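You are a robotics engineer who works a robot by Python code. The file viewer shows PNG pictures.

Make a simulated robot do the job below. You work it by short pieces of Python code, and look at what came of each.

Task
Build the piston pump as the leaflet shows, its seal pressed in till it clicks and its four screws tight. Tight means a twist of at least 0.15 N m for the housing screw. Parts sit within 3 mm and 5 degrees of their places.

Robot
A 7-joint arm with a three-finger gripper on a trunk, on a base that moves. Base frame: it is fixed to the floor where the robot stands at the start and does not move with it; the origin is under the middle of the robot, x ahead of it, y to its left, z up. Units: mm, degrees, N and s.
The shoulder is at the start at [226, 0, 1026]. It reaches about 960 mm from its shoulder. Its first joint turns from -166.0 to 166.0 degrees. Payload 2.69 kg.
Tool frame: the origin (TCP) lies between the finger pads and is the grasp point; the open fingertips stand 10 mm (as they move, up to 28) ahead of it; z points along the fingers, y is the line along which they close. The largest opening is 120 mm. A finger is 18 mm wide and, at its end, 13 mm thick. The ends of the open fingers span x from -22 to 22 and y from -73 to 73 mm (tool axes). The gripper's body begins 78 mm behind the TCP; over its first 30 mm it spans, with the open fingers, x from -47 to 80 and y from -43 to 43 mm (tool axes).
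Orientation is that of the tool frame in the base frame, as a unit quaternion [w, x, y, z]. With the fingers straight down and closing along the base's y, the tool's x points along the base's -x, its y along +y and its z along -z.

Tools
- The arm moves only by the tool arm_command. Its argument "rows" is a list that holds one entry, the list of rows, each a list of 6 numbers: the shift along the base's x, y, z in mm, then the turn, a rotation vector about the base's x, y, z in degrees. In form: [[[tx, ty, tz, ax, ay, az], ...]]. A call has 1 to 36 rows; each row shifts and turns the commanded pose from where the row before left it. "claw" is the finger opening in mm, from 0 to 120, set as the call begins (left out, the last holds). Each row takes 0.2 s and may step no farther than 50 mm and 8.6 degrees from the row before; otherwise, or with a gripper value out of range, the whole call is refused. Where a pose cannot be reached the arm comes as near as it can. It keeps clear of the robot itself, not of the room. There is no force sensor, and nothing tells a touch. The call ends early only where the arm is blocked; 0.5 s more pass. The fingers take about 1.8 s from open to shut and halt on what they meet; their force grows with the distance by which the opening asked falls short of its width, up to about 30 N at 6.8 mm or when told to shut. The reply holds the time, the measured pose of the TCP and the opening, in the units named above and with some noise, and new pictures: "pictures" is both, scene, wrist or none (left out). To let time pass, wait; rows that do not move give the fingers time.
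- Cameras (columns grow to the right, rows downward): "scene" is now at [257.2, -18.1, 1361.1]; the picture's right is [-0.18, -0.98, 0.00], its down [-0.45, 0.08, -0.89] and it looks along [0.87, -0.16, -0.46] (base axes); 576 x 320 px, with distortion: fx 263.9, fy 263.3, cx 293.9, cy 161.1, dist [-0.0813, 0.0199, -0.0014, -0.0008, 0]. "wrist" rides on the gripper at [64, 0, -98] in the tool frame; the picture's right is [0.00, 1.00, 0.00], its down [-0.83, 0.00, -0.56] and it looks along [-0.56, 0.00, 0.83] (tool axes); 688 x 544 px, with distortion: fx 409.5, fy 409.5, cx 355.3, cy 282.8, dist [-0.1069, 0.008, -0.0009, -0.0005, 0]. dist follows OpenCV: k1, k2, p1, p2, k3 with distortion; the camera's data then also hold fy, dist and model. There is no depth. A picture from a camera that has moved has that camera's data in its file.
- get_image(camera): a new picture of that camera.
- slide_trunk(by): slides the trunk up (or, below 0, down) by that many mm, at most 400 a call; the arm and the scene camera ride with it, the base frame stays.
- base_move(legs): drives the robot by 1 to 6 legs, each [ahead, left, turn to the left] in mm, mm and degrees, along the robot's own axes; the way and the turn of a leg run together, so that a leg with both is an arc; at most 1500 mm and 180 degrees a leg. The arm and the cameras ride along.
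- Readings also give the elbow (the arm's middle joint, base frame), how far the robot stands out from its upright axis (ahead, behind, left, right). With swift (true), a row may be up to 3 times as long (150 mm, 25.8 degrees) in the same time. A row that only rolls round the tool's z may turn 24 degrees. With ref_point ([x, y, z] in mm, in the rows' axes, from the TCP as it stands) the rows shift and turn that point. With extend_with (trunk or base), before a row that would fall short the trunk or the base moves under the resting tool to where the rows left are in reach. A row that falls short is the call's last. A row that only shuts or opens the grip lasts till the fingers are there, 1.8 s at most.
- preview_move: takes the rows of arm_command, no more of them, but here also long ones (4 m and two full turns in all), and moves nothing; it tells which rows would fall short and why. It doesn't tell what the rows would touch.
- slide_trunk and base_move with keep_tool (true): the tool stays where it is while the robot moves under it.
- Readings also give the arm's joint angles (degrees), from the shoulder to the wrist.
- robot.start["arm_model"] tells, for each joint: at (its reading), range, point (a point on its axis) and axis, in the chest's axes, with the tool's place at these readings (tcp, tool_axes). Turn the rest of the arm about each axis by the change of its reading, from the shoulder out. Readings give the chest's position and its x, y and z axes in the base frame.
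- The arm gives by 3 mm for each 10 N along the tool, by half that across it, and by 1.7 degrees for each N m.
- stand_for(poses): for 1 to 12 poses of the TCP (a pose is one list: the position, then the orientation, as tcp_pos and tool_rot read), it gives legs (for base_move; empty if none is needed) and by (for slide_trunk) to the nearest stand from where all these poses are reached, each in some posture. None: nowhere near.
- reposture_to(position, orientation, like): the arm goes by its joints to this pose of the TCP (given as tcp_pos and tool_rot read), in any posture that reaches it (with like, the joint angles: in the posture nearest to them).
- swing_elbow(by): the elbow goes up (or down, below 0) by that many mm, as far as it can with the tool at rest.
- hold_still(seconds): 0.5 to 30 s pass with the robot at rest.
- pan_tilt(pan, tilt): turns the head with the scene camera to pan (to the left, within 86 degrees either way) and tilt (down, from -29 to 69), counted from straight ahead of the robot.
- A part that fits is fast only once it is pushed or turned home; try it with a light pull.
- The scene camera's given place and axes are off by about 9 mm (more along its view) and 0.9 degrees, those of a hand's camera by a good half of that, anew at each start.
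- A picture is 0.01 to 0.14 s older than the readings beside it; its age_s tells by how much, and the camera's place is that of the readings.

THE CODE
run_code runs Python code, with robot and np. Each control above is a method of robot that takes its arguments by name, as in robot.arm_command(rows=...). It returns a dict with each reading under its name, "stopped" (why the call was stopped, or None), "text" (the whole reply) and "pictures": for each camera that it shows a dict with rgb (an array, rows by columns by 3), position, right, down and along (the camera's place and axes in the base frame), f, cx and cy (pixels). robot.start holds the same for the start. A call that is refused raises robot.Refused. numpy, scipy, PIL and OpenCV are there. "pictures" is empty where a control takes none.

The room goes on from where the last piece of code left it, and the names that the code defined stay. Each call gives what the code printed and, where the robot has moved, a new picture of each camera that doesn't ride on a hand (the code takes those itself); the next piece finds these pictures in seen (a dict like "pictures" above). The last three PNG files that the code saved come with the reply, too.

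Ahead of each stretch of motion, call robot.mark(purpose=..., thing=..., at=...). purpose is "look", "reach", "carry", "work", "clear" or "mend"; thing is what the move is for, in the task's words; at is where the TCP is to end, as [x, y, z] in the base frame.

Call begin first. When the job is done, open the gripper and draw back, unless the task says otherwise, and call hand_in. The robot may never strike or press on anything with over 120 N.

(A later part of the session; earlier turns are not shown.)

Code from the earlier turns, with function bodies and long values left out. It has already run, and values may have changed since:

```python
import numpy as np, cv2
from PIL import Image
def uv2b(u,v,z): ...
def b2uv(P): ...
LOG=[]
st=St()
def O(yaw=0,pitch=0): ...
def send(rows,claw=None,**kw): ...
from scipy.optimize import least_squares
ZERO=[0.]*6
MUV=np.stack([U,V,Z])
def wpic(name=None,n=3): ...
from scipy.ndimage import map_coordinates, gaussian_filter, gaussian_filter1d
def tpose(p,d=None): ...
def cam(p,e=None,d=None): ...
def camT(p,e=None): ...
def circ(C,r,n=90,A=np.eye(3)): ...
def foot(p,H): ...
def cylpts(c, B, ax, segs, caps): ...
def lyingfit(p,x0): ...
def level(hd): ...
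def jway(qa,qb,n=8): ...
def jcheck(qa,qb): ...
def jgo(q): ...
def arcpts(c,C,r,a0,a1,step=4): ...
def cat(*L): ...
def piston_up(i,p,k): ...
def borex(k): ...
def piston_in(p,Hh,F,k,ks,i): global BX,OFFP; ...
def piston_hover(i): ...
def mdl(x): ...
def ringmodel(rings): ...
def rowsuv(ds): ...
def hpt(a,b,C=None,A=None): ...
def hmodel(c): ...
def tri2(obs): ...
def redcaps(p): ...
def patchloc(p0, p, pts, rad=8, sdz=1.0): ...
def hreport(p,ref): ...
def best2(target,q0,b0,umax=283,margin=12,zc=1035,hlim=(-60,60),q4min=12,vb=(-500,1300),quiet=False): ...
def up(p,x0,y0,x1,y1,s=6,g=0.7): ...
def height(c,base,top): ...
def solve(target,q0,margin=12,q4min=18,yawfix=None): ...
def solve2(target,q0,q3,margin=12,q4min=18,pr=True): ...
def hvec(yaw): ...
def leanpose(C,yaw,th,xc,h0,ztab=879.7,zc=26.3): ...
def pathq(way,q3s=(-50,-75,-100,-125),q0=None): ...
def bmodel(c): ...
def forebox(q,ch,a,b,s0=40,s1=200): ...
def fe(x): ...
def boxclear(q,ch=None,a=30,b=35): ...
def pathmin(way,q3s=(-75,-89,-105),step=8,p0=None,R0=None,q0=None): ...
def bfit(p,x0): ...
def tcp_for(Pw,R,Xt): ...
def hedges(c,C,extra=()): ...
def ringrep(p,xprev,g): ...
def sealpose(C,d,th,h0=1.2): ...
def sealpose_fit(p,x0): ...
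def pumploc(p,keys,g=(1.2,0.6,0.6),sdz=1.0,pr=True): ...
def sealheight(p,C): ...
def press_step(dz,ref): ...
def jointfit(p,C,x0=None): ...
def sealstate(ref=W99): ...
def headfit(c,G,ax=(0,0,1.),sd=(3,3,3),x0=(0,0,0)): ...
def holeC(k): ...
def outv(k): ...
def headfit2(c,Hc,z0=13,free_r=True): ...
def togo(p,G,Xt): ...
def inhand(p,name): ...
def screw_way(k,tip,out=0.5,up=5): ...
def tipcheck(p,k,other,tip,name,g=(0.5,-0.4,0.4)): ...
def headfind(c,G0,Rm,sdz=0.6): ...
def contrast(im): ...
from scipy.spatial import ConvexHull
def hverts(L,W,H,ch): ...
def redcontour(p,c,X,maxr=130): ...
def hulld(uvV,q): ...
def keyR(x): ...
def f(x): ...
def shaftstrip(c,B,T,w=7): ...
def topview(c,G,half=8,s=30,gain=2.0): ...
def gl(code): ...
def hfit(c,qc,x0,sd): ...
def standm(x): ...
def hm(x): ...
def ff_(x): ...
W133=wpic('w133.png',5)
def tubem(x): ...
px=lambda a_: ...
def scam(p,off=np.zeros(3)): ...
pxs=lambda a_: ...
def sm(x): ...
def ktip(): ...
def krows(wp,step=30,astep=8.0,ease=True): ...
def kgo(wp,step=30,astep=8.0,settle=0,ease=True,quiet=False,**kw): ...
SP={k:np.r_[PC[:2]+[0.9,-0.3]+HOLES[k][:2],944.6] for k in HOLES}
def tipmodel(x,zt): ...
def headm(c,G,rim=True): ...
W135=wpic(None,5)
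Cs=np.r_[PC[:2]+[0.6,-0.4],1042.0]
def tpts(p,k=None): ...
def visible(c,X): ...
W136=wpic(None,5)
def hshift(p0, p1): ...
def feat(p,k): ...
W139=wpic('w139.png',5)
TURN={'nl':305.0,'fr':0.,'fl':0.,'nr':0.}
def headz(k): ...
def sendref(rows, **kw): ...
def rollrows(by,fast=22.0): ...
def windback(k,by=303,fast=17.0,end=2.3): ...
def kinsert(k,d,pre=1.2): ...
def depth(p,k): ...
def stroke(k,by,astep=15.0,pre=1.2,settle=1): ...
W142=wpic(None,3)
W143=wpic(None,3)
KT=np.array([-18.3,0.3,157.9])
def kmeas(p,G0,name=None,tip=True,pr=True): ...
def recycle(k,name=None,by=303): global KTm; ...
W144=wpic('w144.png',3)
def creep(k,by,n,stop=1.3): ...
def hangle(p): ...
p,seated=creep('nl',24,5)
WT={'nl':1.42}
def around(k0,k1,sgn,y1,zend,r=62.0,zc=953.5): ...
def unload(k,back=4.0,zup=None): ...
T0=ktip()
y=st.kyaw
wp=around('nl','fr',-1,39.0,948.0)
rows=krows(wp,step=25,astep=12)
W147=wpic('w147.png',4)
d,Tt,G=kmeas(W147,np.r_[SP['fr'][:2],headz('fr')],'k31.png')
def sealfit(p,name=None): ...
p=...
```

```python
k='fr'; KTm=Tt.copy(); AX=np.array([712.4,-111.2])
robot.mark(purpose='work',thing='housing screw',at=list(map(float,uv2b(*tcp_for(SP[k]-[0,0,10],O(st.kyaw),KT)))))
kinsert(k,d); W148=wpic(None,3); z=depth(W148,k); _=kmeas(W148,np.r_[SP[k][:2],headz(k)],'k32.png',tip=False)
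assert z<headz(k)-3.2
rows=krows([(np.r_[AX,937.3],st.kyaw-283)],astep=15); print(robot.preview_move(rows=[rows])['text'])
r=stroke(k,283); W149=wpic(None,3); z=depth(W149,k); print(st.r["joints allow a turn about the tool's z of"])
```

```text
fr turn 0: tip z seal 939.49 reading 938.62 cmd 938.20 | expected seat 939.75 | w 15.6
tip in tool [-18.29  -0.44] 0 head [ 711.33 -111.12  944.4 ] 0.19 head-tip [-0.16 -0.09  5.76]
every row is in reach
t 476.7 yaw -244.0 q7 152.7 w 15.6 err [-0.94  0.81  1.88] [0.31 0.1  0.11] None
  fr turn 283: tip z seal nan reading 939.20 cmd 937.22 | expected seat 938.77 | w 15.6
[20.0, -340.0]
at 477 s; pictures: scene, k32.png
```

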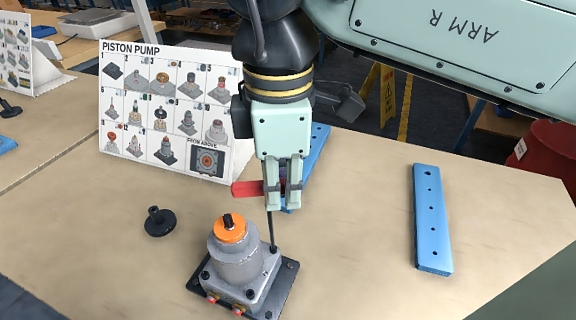

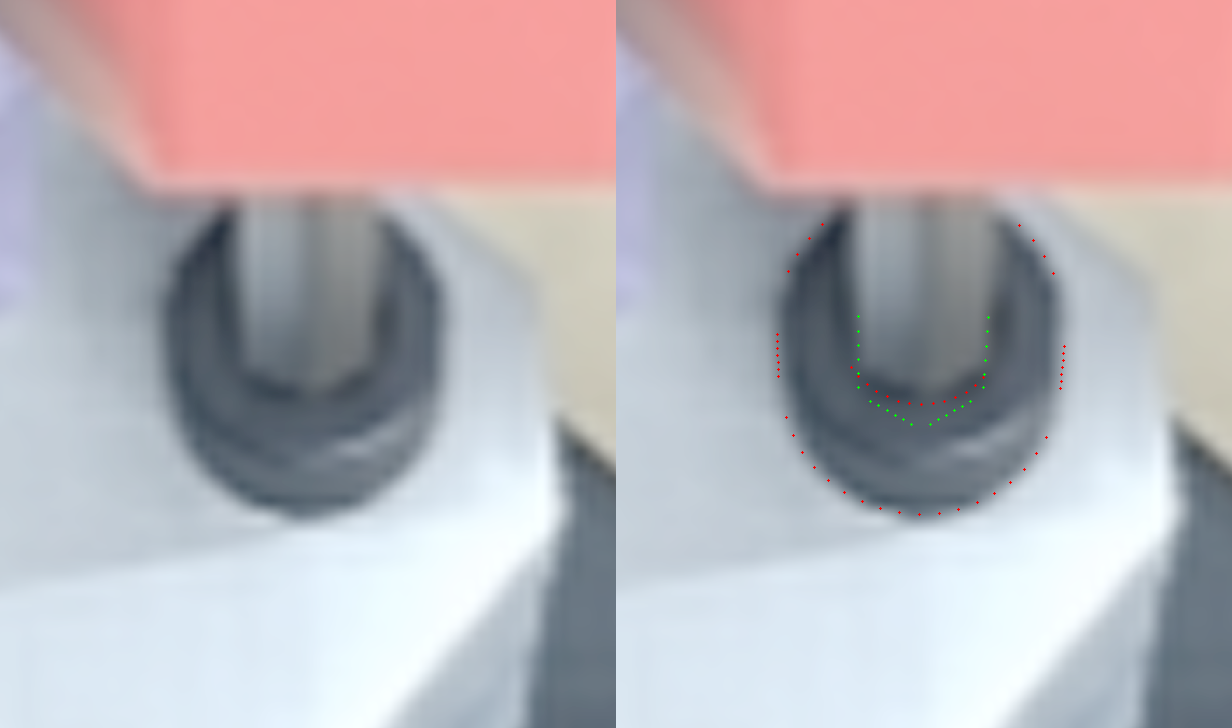

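```python
for i in range(2):
    pa,pb=recycle(k,'k33_%d.png'%i)
    r=stroke(k,306); p=wpic(None,2); z=depth(p,k); print(np.round(hangle(p),2))
    assert p['w']<16.2 and not r['stopped']
```

```text
t 481.6 yaw 59.0 q7 -134.0 w 15.6 err [-0.    0.62 -2.02] None
tip in tool [-17.93   0.44] 0.11 head [ 711.88 -111.13  943.42] 0.17 head-tip [ 0.03 -0.36 -1.3 ]
  fr turn 283: tip z seal 939.04 reading 937.07 cmd 937.22 | expected seat 938.77 | w 15.6
t 487.3 yaw -247.0 q7 155.3 w 15.6 err [-0.81  0.54  0.45] [ 0.3  -0.16  0.5 ] None
  fr turn 589: tip z seal nan reading 936.65 cmd 936.15 | expected seat 937.70 | w 15.6
[-0.05  0.22  0.29]
t 492.3 yaw 56.0 q7 -131.2 w 15.4 err [-0.94  1.05 -2.05] None
tip in tool [-17.97   0.48] 0.09 head [ 711.25 -111.52  942.35] 0.19 head-tip [-0.47 -0.76 -0.71]
  fr turn 589: tip z seal 937.79 reading 935.53 cmd 936.15 | expected seat 937.70 | w 15.4
t 498.1 yaw -250.0 q7 158.5 w 15.5 err [-0.79 -0.46  0.91] [0.07 0.36 0.01] None
  fr turn 895: tip z seal nan reading 936.08 cmd 935.09 | expected seat 936.64 | w 15.5
[-0.1   0.17  0.3 ]
at 498 s; pictures: scene, k33_0.png, k33_1.png
```

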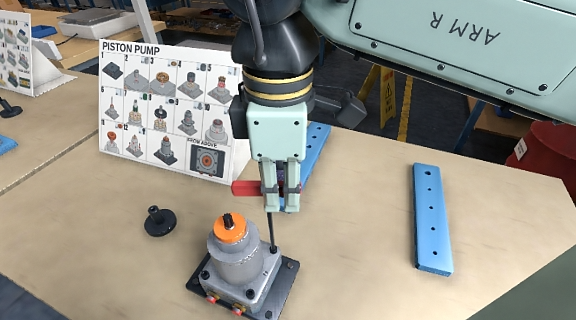

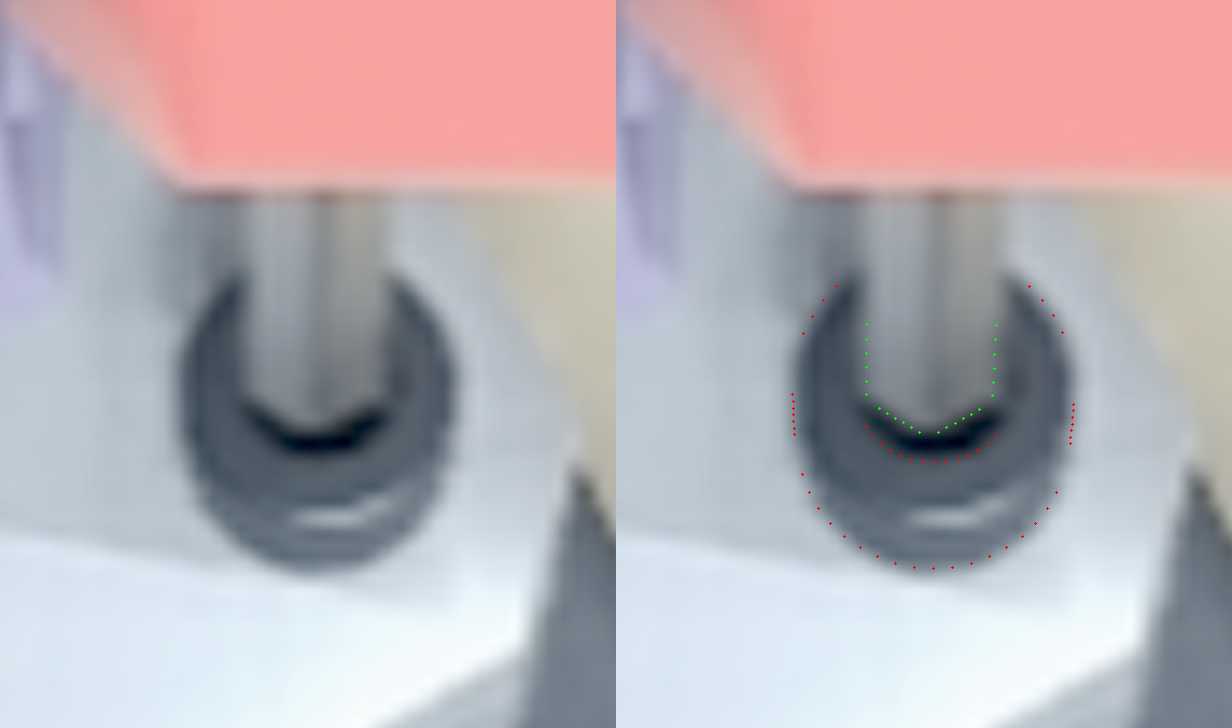

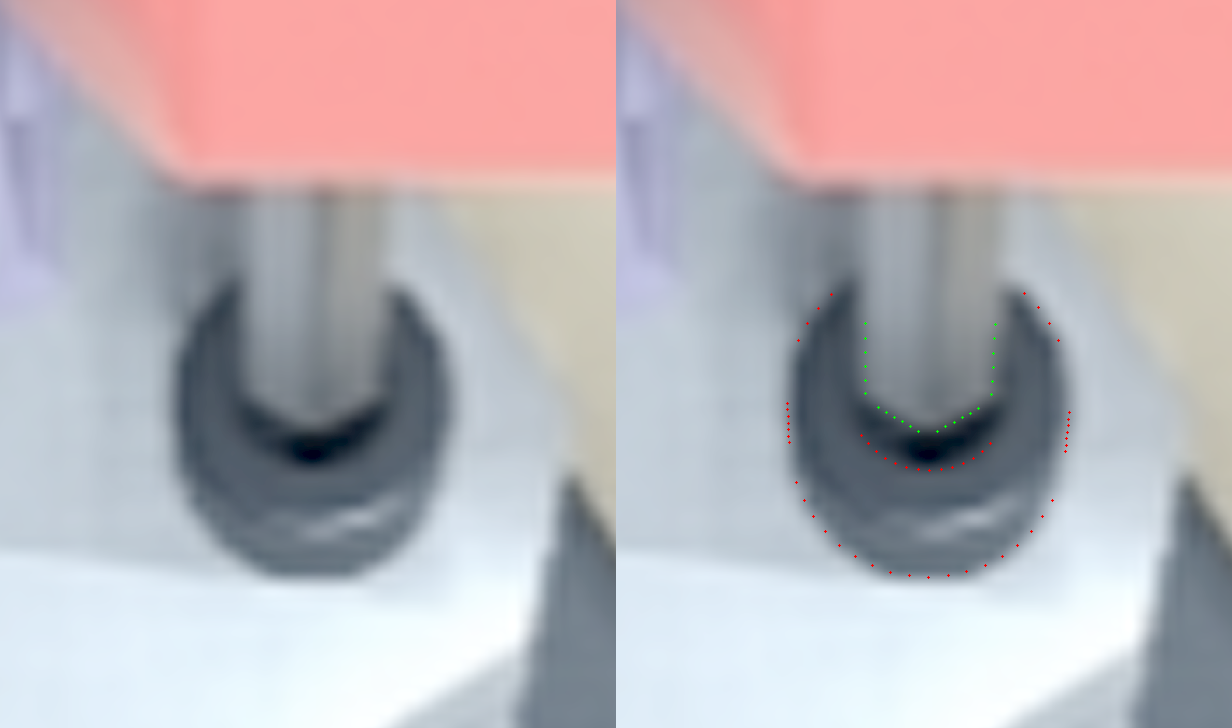

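```python
def kmeas2(p,k,name=None):
    dz=0.
    try:
        x,n,q=sealfit(p)
        if n>35 and q<0.3: dz=x[2]+0.2
    except Exception: pass
    return kmeas(p,np.r_[SP[k][:2],headz(k)+dz],name)
def recycle(k,name=None,by=303):
    global KTm
    windback(k,by)
    p=wpic(None,4); d,Tt,G=kmeas2(p,k,name); recycle.last=(p,d,Tt)
    assert np.linalg.norm(d[:2])<2.2 and np.linalg.norm(Tt-KTm)<1.3 and max(kmeas.q)<0.33
    KTm=Tt.copy()
    kinsert(k,d); p2=wpic(None,3); z=depth(p2,k)
    assert z<headz(k)-3.0
    return p,p2
def finish(k,by=24,n=4):
    for i in range(n):
        b=min(by,(168-st.q[6])/0.95)
        if b<5: return None,False
        TURN[k]+=b; y=st.kyaw
        rows=krows([(np.r_[AX,max(headz(k),939.3)-6.0],y-b)],astep=8.3,ease=False); r=send(rows); st.kyaw=y-b
        p=wpic(None,1); h=hangle(p); tw=np.degrees((st.R*st.cR.inv()).as_rotvec())[2]
        print('t %.1f turn %.0f q7 %.0f w %.1f handle %.2f (far %.2f near %.2f) wrist lag %.2f z err %.1f'%(r['t'],TURN[k],st.q[6],p['w'],h[0],h[1],h[2],tw,b2uv(st.p-st.cp)[2]))
        if p['w']>16.2 or (tw>0.9 and not h[1]<0.7) or tw>1.25 or r['stopped']: WT[k]=tw; return p,True
    return p,False
pa,pb=recycle(k,'k34.png')
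r=stroke(k,306); p=wpic(None,2); z=depth(p,k); print(np.round(hangle(p),2))
assert p['w']<16.2 and not r['stopped']
pa,pb=recycle(k)
r=stroke(k,1425-TURN[k]); p=wpic(None,2); z=depth(p,k); print(np.round(hangle(p),2))
assert p['w']<16.2 and not r['stopped']
p,seated=finish(k,25,4); print(seated)
if p is not None: Image.fromarray(p['rgb'][::-1,::-1]).resize((1376,1088),Image.BICUBIC).save('w150.png')
```

```text
t 503.0 yaw 53.0 q7 -128.6 w 15.4 err [-0.41  1.87 -4.19] None
tip in tool [-18.1    0.21] 0.08 head [ 711.62 -110.91  941.64] 0.12 head-tip [ 0.32 -0.43  0.51]
  fr turn 895: tip z seal 936.29 reading 935.58 cmd 935.09 | expected seat 936.64 | w 15.4
t 508.7 yaw -253.0 q7 161.4 w 15.6 err [-1.35  0.74  1.27] [ 0.29 -0.18  0.08] None
  fr turn 1201: tip z seal nan reading 935.36 cmd 934.03 | expected seat 935.58 | w 15.6
[-0.1   0.1   0.23]
t 513.7 yaw 50.0 q7 -125.9 w 15.3 err [-0.02 -0.17 -3.63] None
tip in tool [-18.15   0.5 ] 0.14 head [ 712.4  -112.24  941.64] 0.17 head-tip [ 0.22 -0.86  1.18]
  fr turn 1201: tip z seal 935.34 reading 935.17 cmd 934.03 | expected seat 935.58 | w 15.3
t 518.2 yaw -174.0 q7 87.4 w 15.3 err [-0.62 -0.38 -0.45] [0.23 0.03 0.28] None
  fr turn 1425: tip z seal nan reading 932.79 cmd 933.25 | expected seat 934.80 | w 15.3
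[0.06 0.12 0.04]
t 519.3 turn 1450 q7 112 w 15.8 handle 0.04 (far 0.20 near 0.15) wrist lag -0.00 z err -0.2
t 520.6 turn 1475 q7 136 w 15.8 handle 0.28 (far 0.54 near 0.16) wrist lag 0.97 z err 1.5
t 521.8 turn 1500 q7 155 w 16.1 handle 1.38 (far 1.51 near -0.32) wrist lag 1.73 z err -1.0
True
at 522 s; pictures: scene, k34.png, w150.png
```

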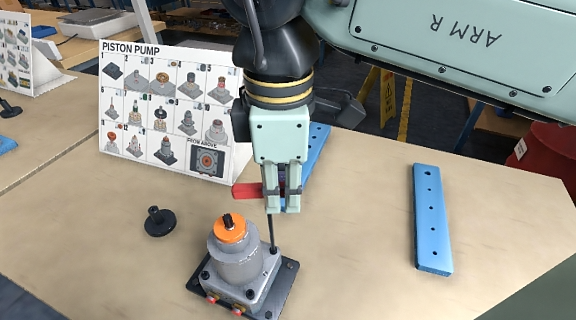

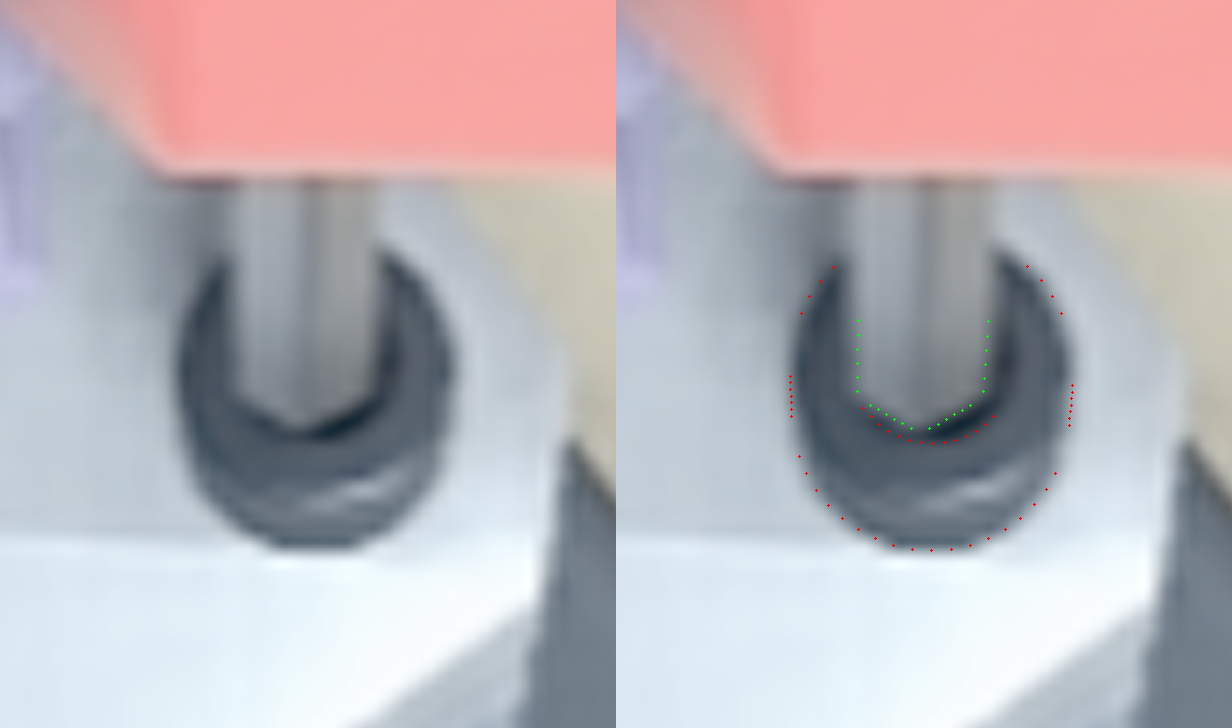

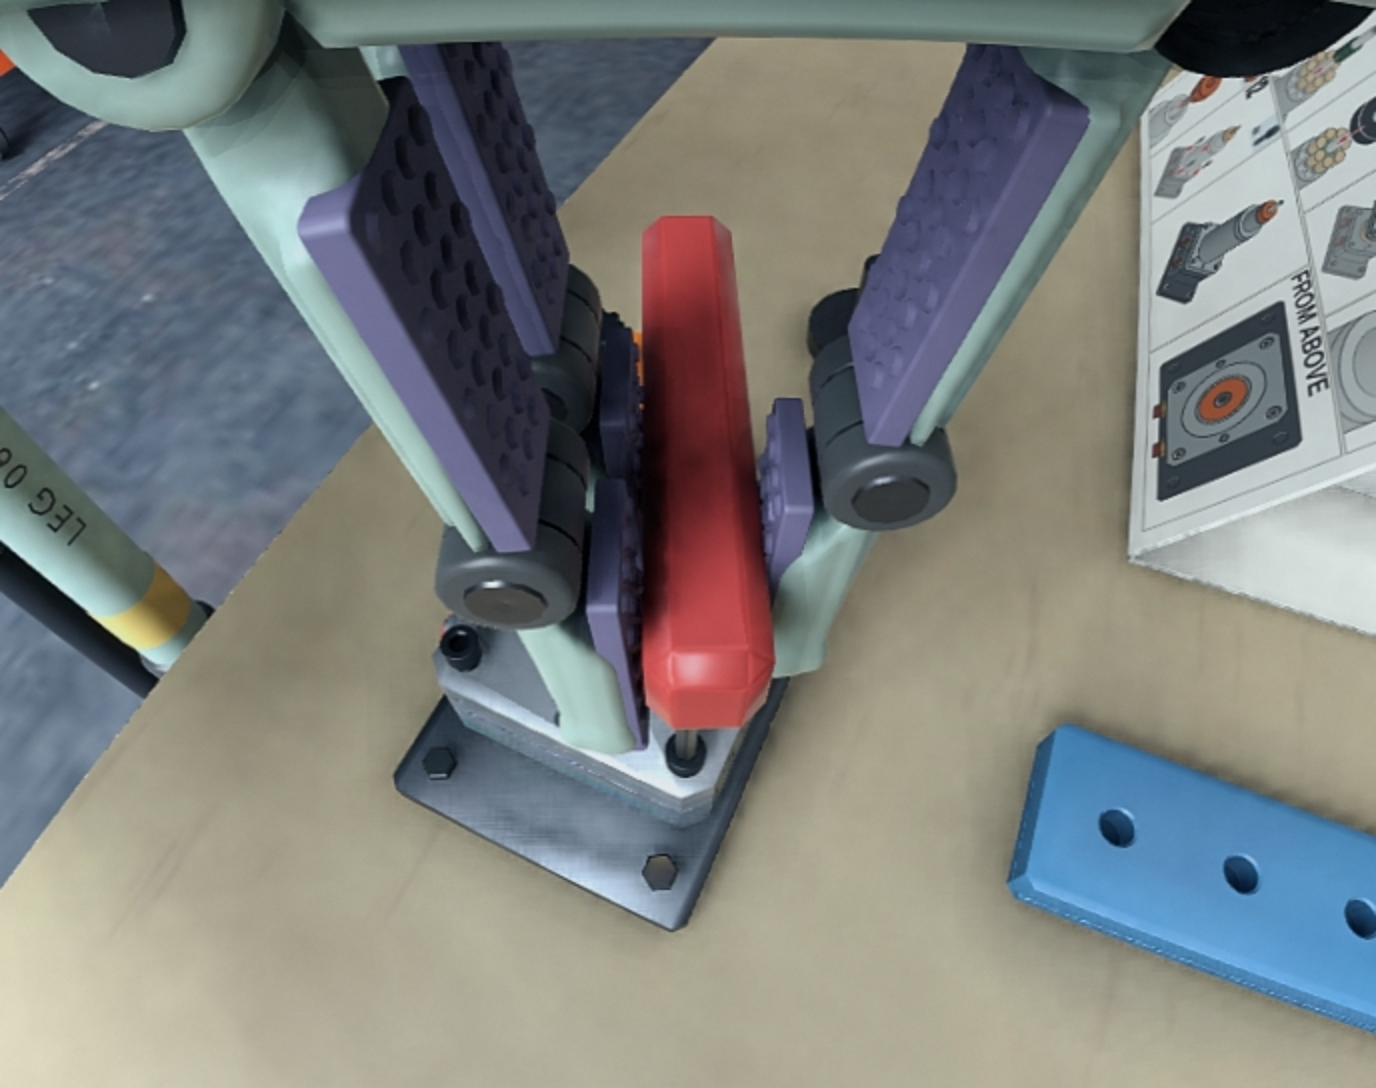

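```python
for p in LOG[-26:]:
    zs=np.nan
    try:
        x,n,q=sealfit(p); t,Rm=tpose(p)
        if n>35 and q<0.3: zs=(t+Rm@KT)[2]-x[2]-(b2uv(p['cp'])+MUV@p['cR']@KT)[2]
    except Exception: pass
    print('%.0f'%p['t'],p['q'].round(),'read-cmd',b2uv(p['tp']-p['cp']).round(1),'seal-cmd %.1f'%zs,'chest z %.1f'%p['ch'][0][2],'hs',hshift(W133,p).round(1))
print(st.r['text'])
```

```text
459 [ 16. 119. -50. 124. -43. 102.   8.] read-cmd [-0.9  0.3  0.5] seal-cmd nan chest z 1035.2 hs [-0.7 -1.8 -1.8 -0. ]
460 [ 16. 118. -50. 123. -44. 103.  31.] read-cmd [-1.2  0.9  1.1] seal-cmd nan chest z 1036.4 hs [-0.3 -1.7 -1.  -1.1]
461 [ 16. 117. -50. 123. -45. 103.  54.] read-cmd [-0.9  1.3  0.4] seal-cmd nan chest z 1035.9 hs [-0.2 -1.1 -1.  -0.4]
462 [ 19. 118. -51. 123. -44. 102.  76.] read-cmd [ 0.4  1.9 -0. ] seal-cmd nan chest z 1036.8 hs [-0.1 -1.4 -1.3 -0.2]
463 [ 20. 117. -50. 123. -44. 103.  99.] read-cmd [0.2 1.4 1.2] seal-cmd 1.3 chest z 1036.2 hs [ 0.1 -1.3 -1.9 -0.4]
464 [ 22. 118. -49. 124. -43. 102. 121.] read-cmd [-0.8  1.7  1.1] seal-cmd 1.4 chest z 1034.7 hs [ 0.3 -0.8 -2.9 -0.4]
465 [ 24. 119. -48. 125. -42. 102. 143.] read-cmd [-1.6  0.6  1.2] seal-cmd 1.2 chest z 1034.5 hs [ 1.6  0.6 -5.5 -0.4]
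466 [ 24. 119. -48. 123. -41. 103. 141.] read-cmd [-0.5  0.7  0.7] seal-cmd 0.2 chest z 1034.6 hs [-0.5 -0.1 -2.2 -0.5]
471 [  39.  110.  -42.  126.  -42.  111. -113.] read-cmd [-0.7 -0.4 -1.5] seal-cmd -0.3 chest z 1035.5 hs [ 0.9 -0.2 -0.8  0. ]
472 [  39.  110.  -42.  127.  -42.  110. -113.] read-cmd [-1.5  0.4  0.4] seal-cmd 1.3 chest z 1035.6 hs [ 0.9 -0.3 -0.6  0.1]
477 [ 53. 121. -48. 125. -40. 100. 153.] read-cmd [-0.9  0.8  1.9] seal-cmd nan chest z 1035.5 hs [-0.7 -0.7 -1.8 -1.2]
482 [  39.  110.  -42.  126.  -42.  112. -134.] read-cmd [-0.   0.6 -2. ] seal-cmd -0.7 chest z 1035.0 hs [ 0.6 -0.4 -0.4 -1. ]
483 [  39.  109.  -42.  127.  -43.  111. -134.] read-cmd [-1.3  1.4 -0.2] seal-cmd 1.8 chest z 1035.2 hs [ 0.5 -0.4 -0.4 -0.1]
487 [ 54. 121. -47. 126. -40. 100. 155.] read-cmd [-0.8  0.5  0.4] seal-cmd nan chest z 1035.3 hs [-0.6 -0.9 -1.6 -1.5]
492 [  40.  110.  -42.  126.  -42.  111. -131.] read-cmd [-0.9  1.  -2.1] seal-cmd -1.0 chest z 1034.8 hs [ 0.7 -0.6 -0.8 -1.5]
493 [  40.  109.  -42.  128.  -43.  110. -131.] read-cmd [-1.3  1.  -0.8] seal-cmd 1.6 chest z 1035.1 hs [ 0.6 -0.8 -0.8 -0.3]
498 [ 54. 121. -47. 126. -39.  99. 158.] read-cmd [-0.8 -0.5  0.9] seal-cmd nan chest z 1035.0 hs [-0.7 -1.4 -1.5 -1.8]
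503 [  40.  110.  -42.  127.  -42.  110. -129.] read-cmd [-0.4  1.9 -4.2] seal-cmd -2.6 chest z 1034.6 hs [ 0.6 -1.2 -1.2 -0.8]
504 [  40.  109.  -43.  128.  -43.  110. -129.] read-cmd [-0.3  0.2  0.4] seal-cmd 1.2 chest z 1035.0 hs [ 0.6 -1.3 -1.1 -0.9]
509 [ 54. 121. -47. 126. -40.  99. 161.] read-cmd [-1.3  0.7  1.3] seal-cmd nan chest z 1036.1 hs [-0.5 -1.9 -1.3 -2.4]
514 [  41.  111.  -43.  127.  -42.  110. -126.] read-cmd [-0.  -0.2 -3.6] seal-cmd -3.3 chest z 1034.8 hs [ 0.8 -1.6  0.2 -1.1]
515 [  41.  110.  -43.  128.  -43.  109. -126.] read-cmd [-0.5 -0.2  1.1] seal-cmd 1.3 chest z 1036.0 hs [ 0.8 -1.7  0.  -1.2]
518 [ 45. 118. -50. 124. -44. 102.  87.] read-cmd [-0.6 -0.4 -0.5] seal-cmd nan chest z 1036.3 hs [ 0.  -3.3 -1.3 -3.1]
519 [ 47. 117. -49. 124. -44. 103. 112.] read-cmd [-0.5  0.4 -0.2] seal-cmd nan chest z 1037.1 hs [-0.5 -2.9 -1.6 -3.4]
521 [ 48. 117. -48. 125. -43. 103. 136.] read-cmd [-0.3  0.1  1.5] seal-cmd nan chest z 1035.3 hs [-0.3 -2.7 -2.8 -3.4]
522 [ 55. 122. -48. 126. -39.  98. 155.] read-cmd [ 0.5 -1.1 -1. ] seal-cmd nan chest z 1035.6 hs [ 1.4 -2.2 -5.6 -3.9]
t: 521.8
tcp_pos: [731.2, 2.8, 1090.2]
tool_rot: [-0.002, 0.879, -0.476, -0.002]
grip_width: 16.1
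joint angles: [55.1, 122.1, -47.8, 126.3, -39.3, 98.0, 154.8]
elbow: [755.8, -345.5, 1244.2]
joints allow a turn about the tool's z of: [10.0, -340.0]
trunk travel left (down, up): [-612.0, 1.0]
robot x, y, heading: [309.3, -198.3, 10.2]
stands out: [503.0, 306.0, 306.0, 306.0]
chest position: [433.7, -178.6, 1035.6]
chest axes: [[0.9846, 0.1748, 0.0002], [-0.1748, 0.9846, 0.0004], [-0.0001, -0.0004, 1.0]]
head pan, tilt: [22.1, 42.0]
at 522 s; pictures: none, as the robot has not moved
```

```python
def windback(k,by=303,fast=16.0,end=4.0,cl=6.0):
    T0=ktip(); hz=headz(k); y=st.kyaw
    rows=krows([(np.r_[T0[:2],hz+cl],y)],step=7,ease=False)
    cp0=st.cp.copy(); st.cp=cp0+np.sum([x[:3] for x in rows],0)
    r2=krows([(np.r_[AX,hz+cl],y+by-40),(np.r_[AX,hz+end],y+by)],astep=fast); st.cp=cp0
    r=send(rows+[ZERO]+r2+[ZERO]*3,swift=True); st.kyaw=y+by
    print('t',r['t'],'yaw',st.kyaw,'q7',st.q[6],'w',st.w,'err',b2uv(st.p-st.cp),r['stopped']); return r
def leave(k0,k1,sgn,y1):
    T0=ktip(); y=st.kyaw
    rows=krows([(T0+[0,0,1.0],y+4)],ease=False); cp0,cR0=st.cp.copy(),st.cR
    r=send(rows); st.kyaw=y+4
    r=kgo([(np.r_[T0[:2],949.0],st.kyaw)],step=7)
    p=wpic(None,2); print('w',p['w'],np.round(hangle(p),2),hshift(W133,p))
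    wp=around(k0,k1,sgn,y1,949.5,zc=955.0)
    rows=krows(wp,step=25,astep=14); print(len(rows),robot.preview_move(rows=[rows])['text'])
    return kgo(wp,step=25,astep=14,settle=3,swift=True)
KT=np.array([-18.3,0.3,156.3]); KTm[2]=KT[2]; KTm[0]+=0.4
robot.mark(purpose='carry',thing='hex key',at=list(map(float,uv2b(*tcp_for(SP['nr']+[0,0,5],O(65.5),KT)))))
leave('fr','nr',-1,65.5)
k='nr'
W151=wpic('w151.png',4); d,Tt,G=kmeas2(W151,k,'k35.png'); print(st.r["joints allow a turn about the tool's z of"],st.q); depth(W151,k)
```

```text
t 523.7 tip cmd [ 712.4 -111.2  949. ] yaw -245.0 w 15.7 q7 152.4 err [ 0.45  0.34 -4.  ] [0.26 0.25 0.19] None
w 15.7 [0.05 0.34 0.27] [-0.43 -1.81 -2.09 -3.6 ]
24 every row is in reach
t 529.2 tip cmd [ 630.62 -109.07  949.5 ] yaw 65.5 w 15.2 q7 -120.9 err [ 0.05  0.16 -5.7 ] [ 0.11  0.23 -0.12] None
tip in tool [-17.64   0.23] 0.1 head [ 630.11 -109.13  944.4 ] 0.15 head-tip [-0.21  0.46 -1.74]
[310.0, -50.0] [  29.7  108.2  -33.1  133.   -33.8  111.3 -120.9]
  nr turn 0: tip z seal nan reading 943.82 cmd 949.50 | expected seat 939.75 | w 15.2
at 529 s; pictures: scene, w151.png, k35.png
```

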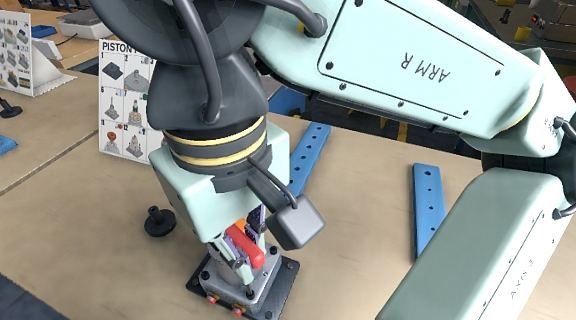

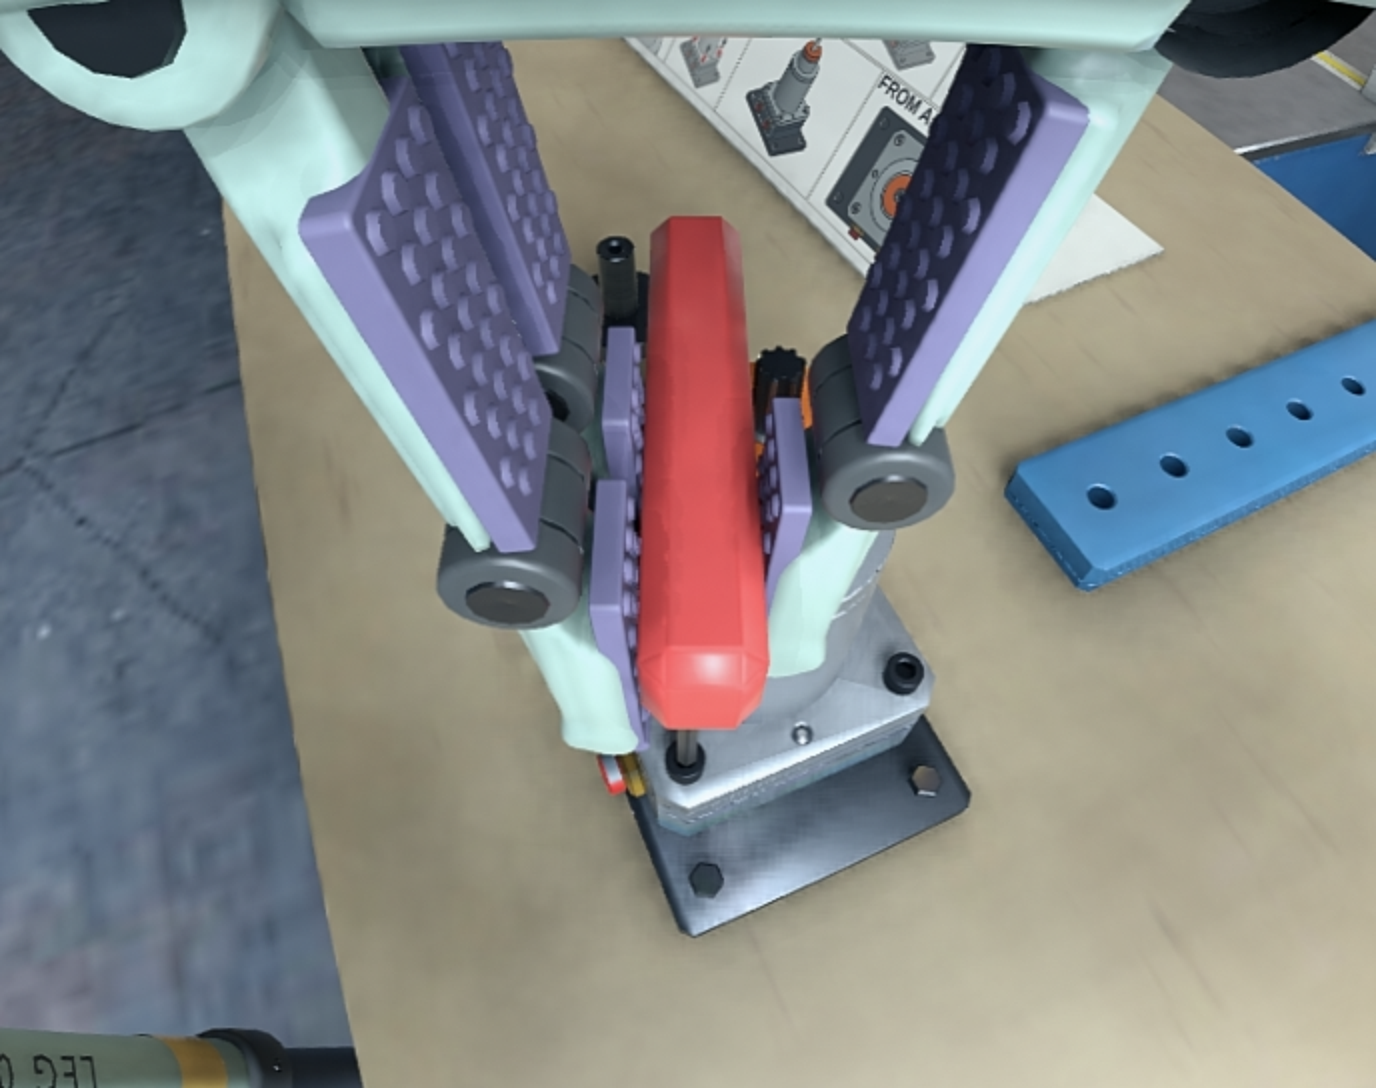

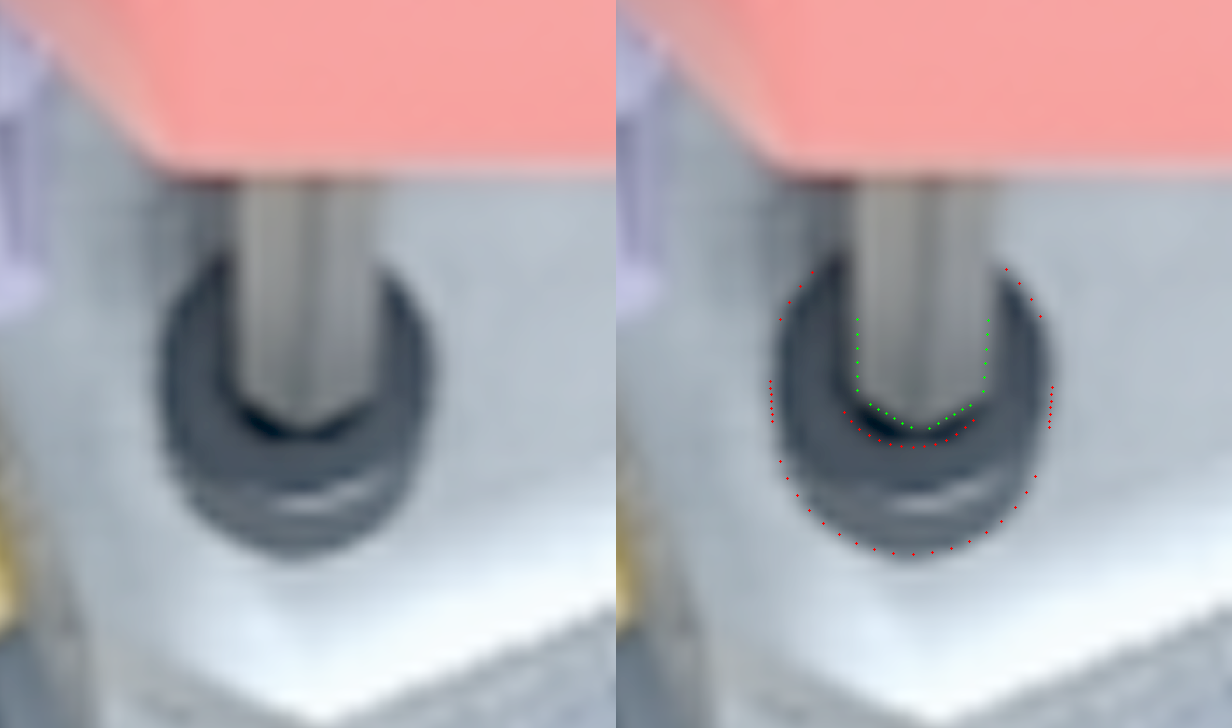

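```python
def shafttop(p,guess):
    # centre of the splined shaft's flat top on the plane z=guess[2], from the far teeth and the face's own shading
    c=cam(p); g=np.arange(-12,12.01,0.1); Ug,Vg=np.meshgrid(g,g,indexing='ij'); uv=c.proj(guess+np.stack([Ug,Vg,0*Ug],-1))
    im=cv2.remap(p['rgb'],uv[...,0].astype(np.float32),uv[...,1].astype(np.float32),cv2.INTER_CUBIC); return im
ims=[]
for p in (W135,W139,W147,W151):
    x=np.zeros(3)
    if p is not W151: x=sealfit(p)[0]
    im=shafttop(p,np.r_[Cs[:2],1062.0]+x); im=(255*(im/255.)**0.5).astype(np.uint8); im=cv2.resize(im,None,fx=2,fy=2,interpolation=cv2.INTER_CUBIC)
    cv2.circle(im,(241,241),140,(0,255,0),1); cv2.drawMarker(im,(241,241),(0,255,0),cv2.MARKER_CROSS,20,1); ims.append(im)
Image.fromarray(np.hstack(ims)).save('k36.png')
t,Rm=tpose(W151); print(t,(t+Rm@KTm))
```

```text
[ 623.7  -125.99 1102.44] [ 630.12 -109.37  946.15]
at 529 s; pictures: k36.png
```

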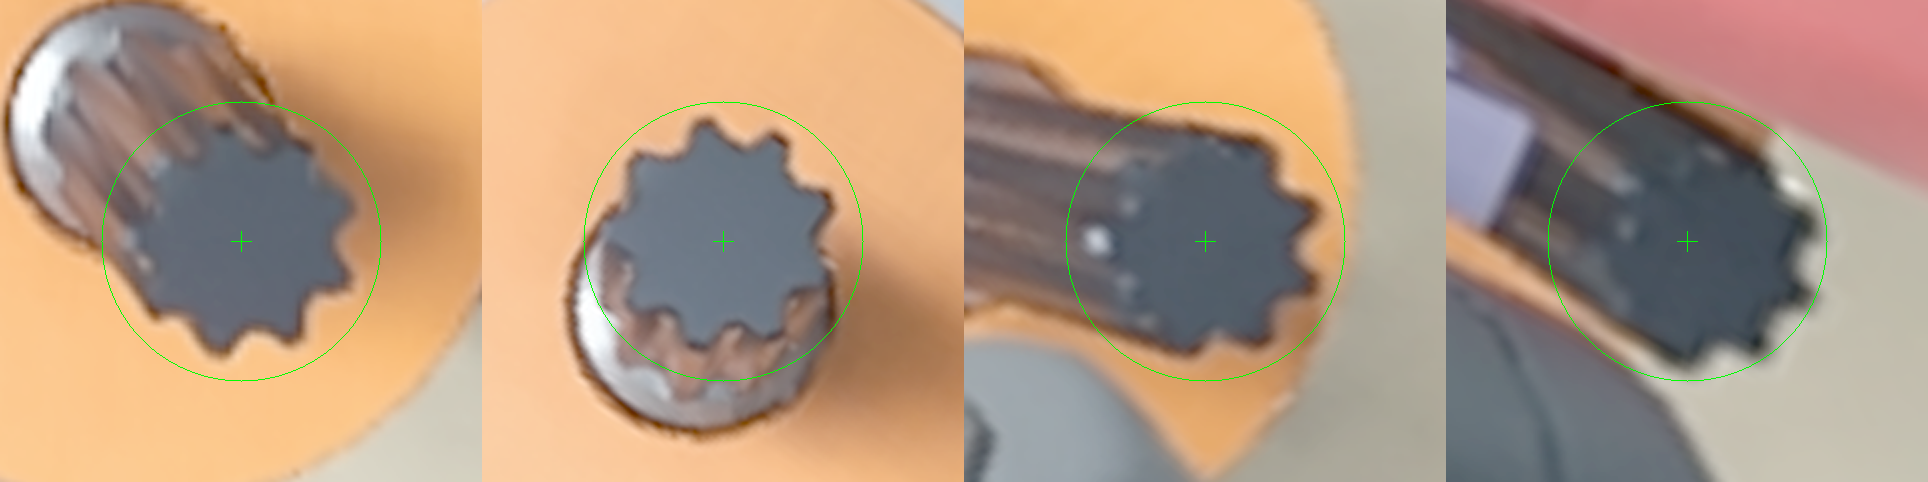

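```python
st.cp=st.cp-np.array([0,0,4.8])
_krows=krows
def krows(*a,**kw):
    R_=np.array(_krows(*a,**kw)); C_=np.round(np.cumsum(R_,0),1); D=np.diff(np.r_[np.zeros((1,6)),C_],axis=0)
    return [[float(round(v,1)) for v in x] for x in D]
d,Tt,G=kmeas(W151,np.r_[SP[k][:2],headz(k)+1.5]); KTm=Tt.copy()
AX=(ktip()+MUV@st.cR.apply(Tt-KT)+d)[:2]; print('axis in cmd frame',AX); AX=0.5*(AX+SP[k][:2]+[0.3,-0.2])
robot.mark(purpose='work',thing='housing screw',at=list(map(float,uv2b(*tcp_for(SP[k]-[0,0,10],O(st.kyaw),KT)))))
kinsert(k,d,pre=1.0); W152=wpic(None,3); z=depth(W152,k); _=kmeas(W152,np.r_[SP[k][:2],headz(k)],'k37.png',tip=False)
assert z<headz(k)-3.2
r=stroke(k,293,pre=1.0); W153=wpic(None,3); z=depth(W153,k); print(st.r["joints allow a turn about the tool's z of"],st.q,hshift(W133,W153))
```

```text
tip in tool [-17.64   0.23] 0.1 head [ 629.92 -109.5   945.9 ] 0.21 head-tip [-0.4   0.09 -0.24]
axis in cmd frame [ 630.01 -109.62]
  nr turn 0: tip z seal nan reading 939.67 cmd 938.40 | expected seat 939.75 | w 15.2
tip in tool [-17.64   0.23] 0 head [ 629.89 -109.52  944.4 ] 0.2 head-tip [ 0.35 -0.04  5.15]
t 534.8 yaw -227.5 q7 147.3 w 15.2 err [-0.31  1.54  1.6 ] [ 0.    0.36 -0.24] None
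  nr turn 293: tip z seal 939.41 reading 939.10 cmd 937.40 | expected seat 938.73 | w 15.2
[20.0, -340.0] [ 53.  122.5 -37.6 132.2 -31.   97.6 147.3] [-1.51 -1.83 -1.38 -3.18]
at 535 s; pictures: scene, k37.png
```

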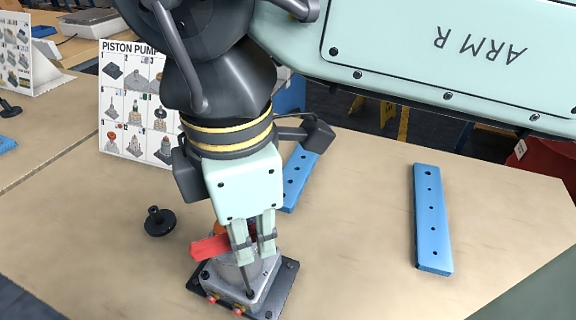

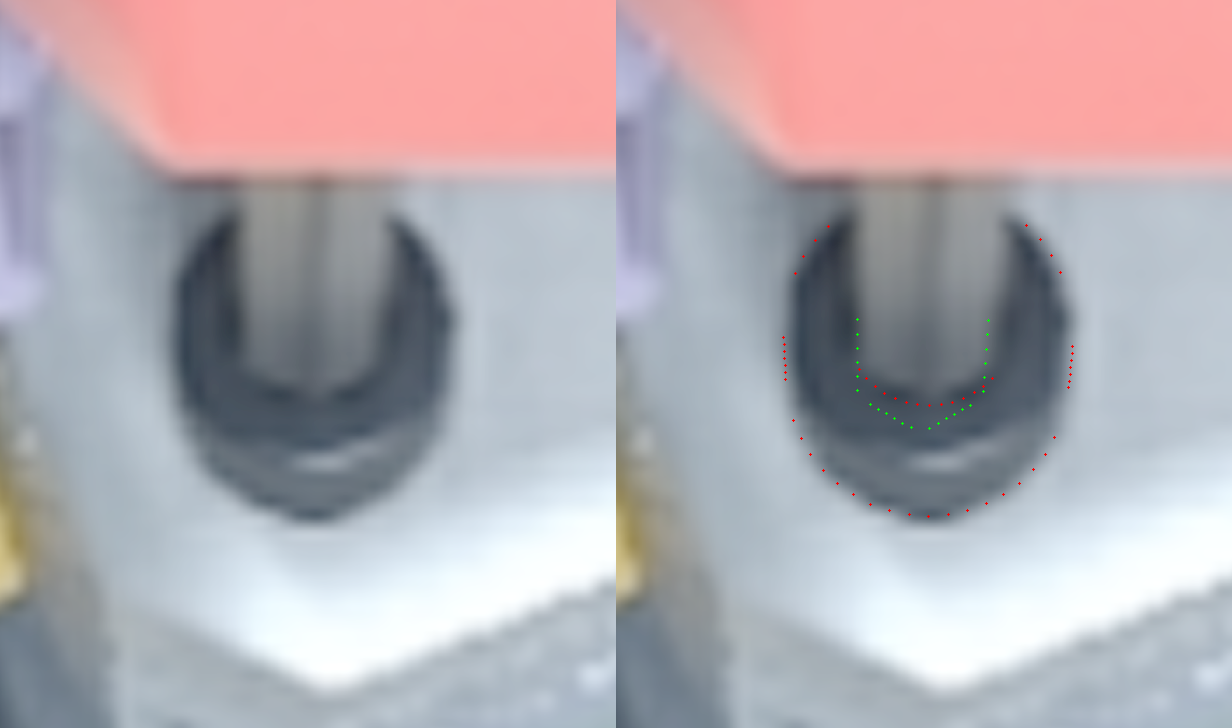

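```python
def recycle(k,name=None,by=303,pre=0.7):
    global KTm
    windback(k,by)
    p=wpic(None,4); d,Tt,G=kmeas2(p,k,name); recycle.last=(p,d,Tt)
    z=depth(p,k); ez=z-ktip()[2]
    assert np.linalg.norm(d[:2])<2.2 and np.linalg.norm(Tt-KTm)<1.3 and max(kmeas.q)<0.33
    if abs(ez)>2.0: print('   re-base z by',ez*0.7); st.cp=st.cp+np.array([0,0,ez*0.7])
    KTm=Tt.copy()
    kinsert(k,d,pre=pre); p2=wpic(None,3); z=depth(p2,k)
    assert z<headz(k)-2.6
    return p,p2
pa,pb=recycle(k,'k38.png')
r=stroke(k,306,pre=0.7); p=wpic(None,3); z=depth(p,k); print(np.round(hangle(p),2),hshift(W133,p))
```

```text
t 540.1 yaw 75.5 q7 -132.4 w 15.2 err [-1.06  0.77 -0.3 ] None
tip in tool [-17.5  -0. ] 0.11 head [ 629.22 -109.36  943.38] 0.17 head-tip [-1.03  0.16 -3.79]
  nr turn 293: tip z seal nan reading 947.15 cmd 947.40 | expected seat 938.73 | w 15.2
  nr turn 293: tip z seal nan reading 939.28 cmd 937.70 | expected seat 938.73 | w 15.2
t 545.8 yaw -230.5 q7 151.2 w 15.2 err [-1.33  0.41  0.4 ] [ 0.04  0.11 -0.14] None
  nr turn 599: tip z seal 938.76 reading 937.03 cmd 936.60 | expected seat 937.67 | w 15.2
[-0.19  0.14  0.4 ] [-1.73 -1.92 -1.47 -3.39]
at 546 s; pictures: scene, k38.png
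```

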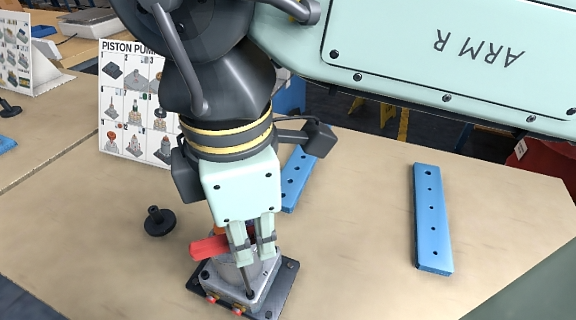

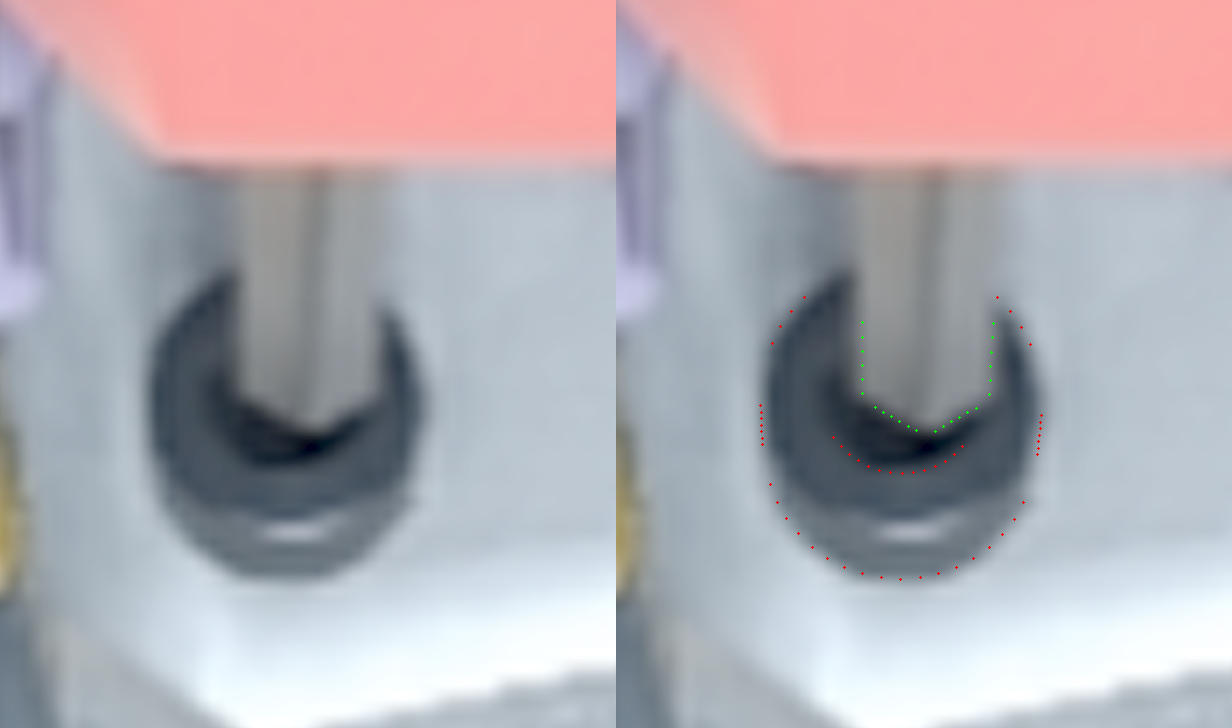

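```python
for i in range(2):
    pa,pb=recycle(k,'k39.png' if i else None)
    r=stroke(k,306,pre=0.7); p=wpic(None,3); z=depth(p,k); print(np.round(hangle(p),2),hshift(W133,p),sealfit(p))
    assert p['w']<16.2 and not r['stopped']
```

```text
t 551.1 yaw 72.5 q7 -128.7 w 15.2 err [ 0.39  0.91 -0.8 ] None
tip in tool [-17.62  -0.32] 0.08 head [ 629.86 -109.5   942.32] 0.14 head-tip [-0.64 -0.12 -3.44]
  nr turn 599: tip z seal nan reading 945.55 cmd 946.30 | expected seat 937.67 | w 15.2
  nr turn 599: tip z seal nan reading 938.10 cmd 936.60 | expected seat 937.67 | w 15.2
t 557.0 yaw -233.5 q7 151.8 w 15.2 err [-0.32  0.94  1.2 ] [-0.13  0.3   0.03] None
  nr turn 905: tip z seal 938.80 reading 936.85 cmd 935.60 | expected seat 936.61 | w 15.2
[-0.16  0.13  0.34] [-1.85 -1.96 -1.38 -3.49] (array([ 0.54,  0.87, -2.55]), 43, np.float64(0.09912660554243757))
t 562.3 yaw 69.5 q7 -126.1 w 15.2 err [-0.81  1.03 -0.4 ] None
tip in tool [-17.62   0.22] 0.11 head [ 629.5  -109.05  941.26] 0.14 head-tip [-0.72  0.64 -3.82]
  nr turn 905: tip z seal nan reading 944.99 cmd 945.30 | expected seat 936.61 | w 15.2
  nr turn 905: tip z seal nan reading 935.86 cmd 935.60 | expected seat 936.61 | w 15.2
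t 568.1 yaw -236.5 q7 154.6 w 15.2 err [-2.21  1.18  0.2 ] [ 0.26  0.02 -0.16] None
  nr turn 1211: tip z seal 937.35 reading 934.76 cmd 934.50 | expected seat 935.55 | w 15.2
[-0.17  0.1   0.33] [-1.41 -2.75 -1.3  -3.56] (array([-0.26,  1.2 , -2.84]), 43, np.float64(0.1243107323705388))
at 568 s; pictures: scene, k39.png
```

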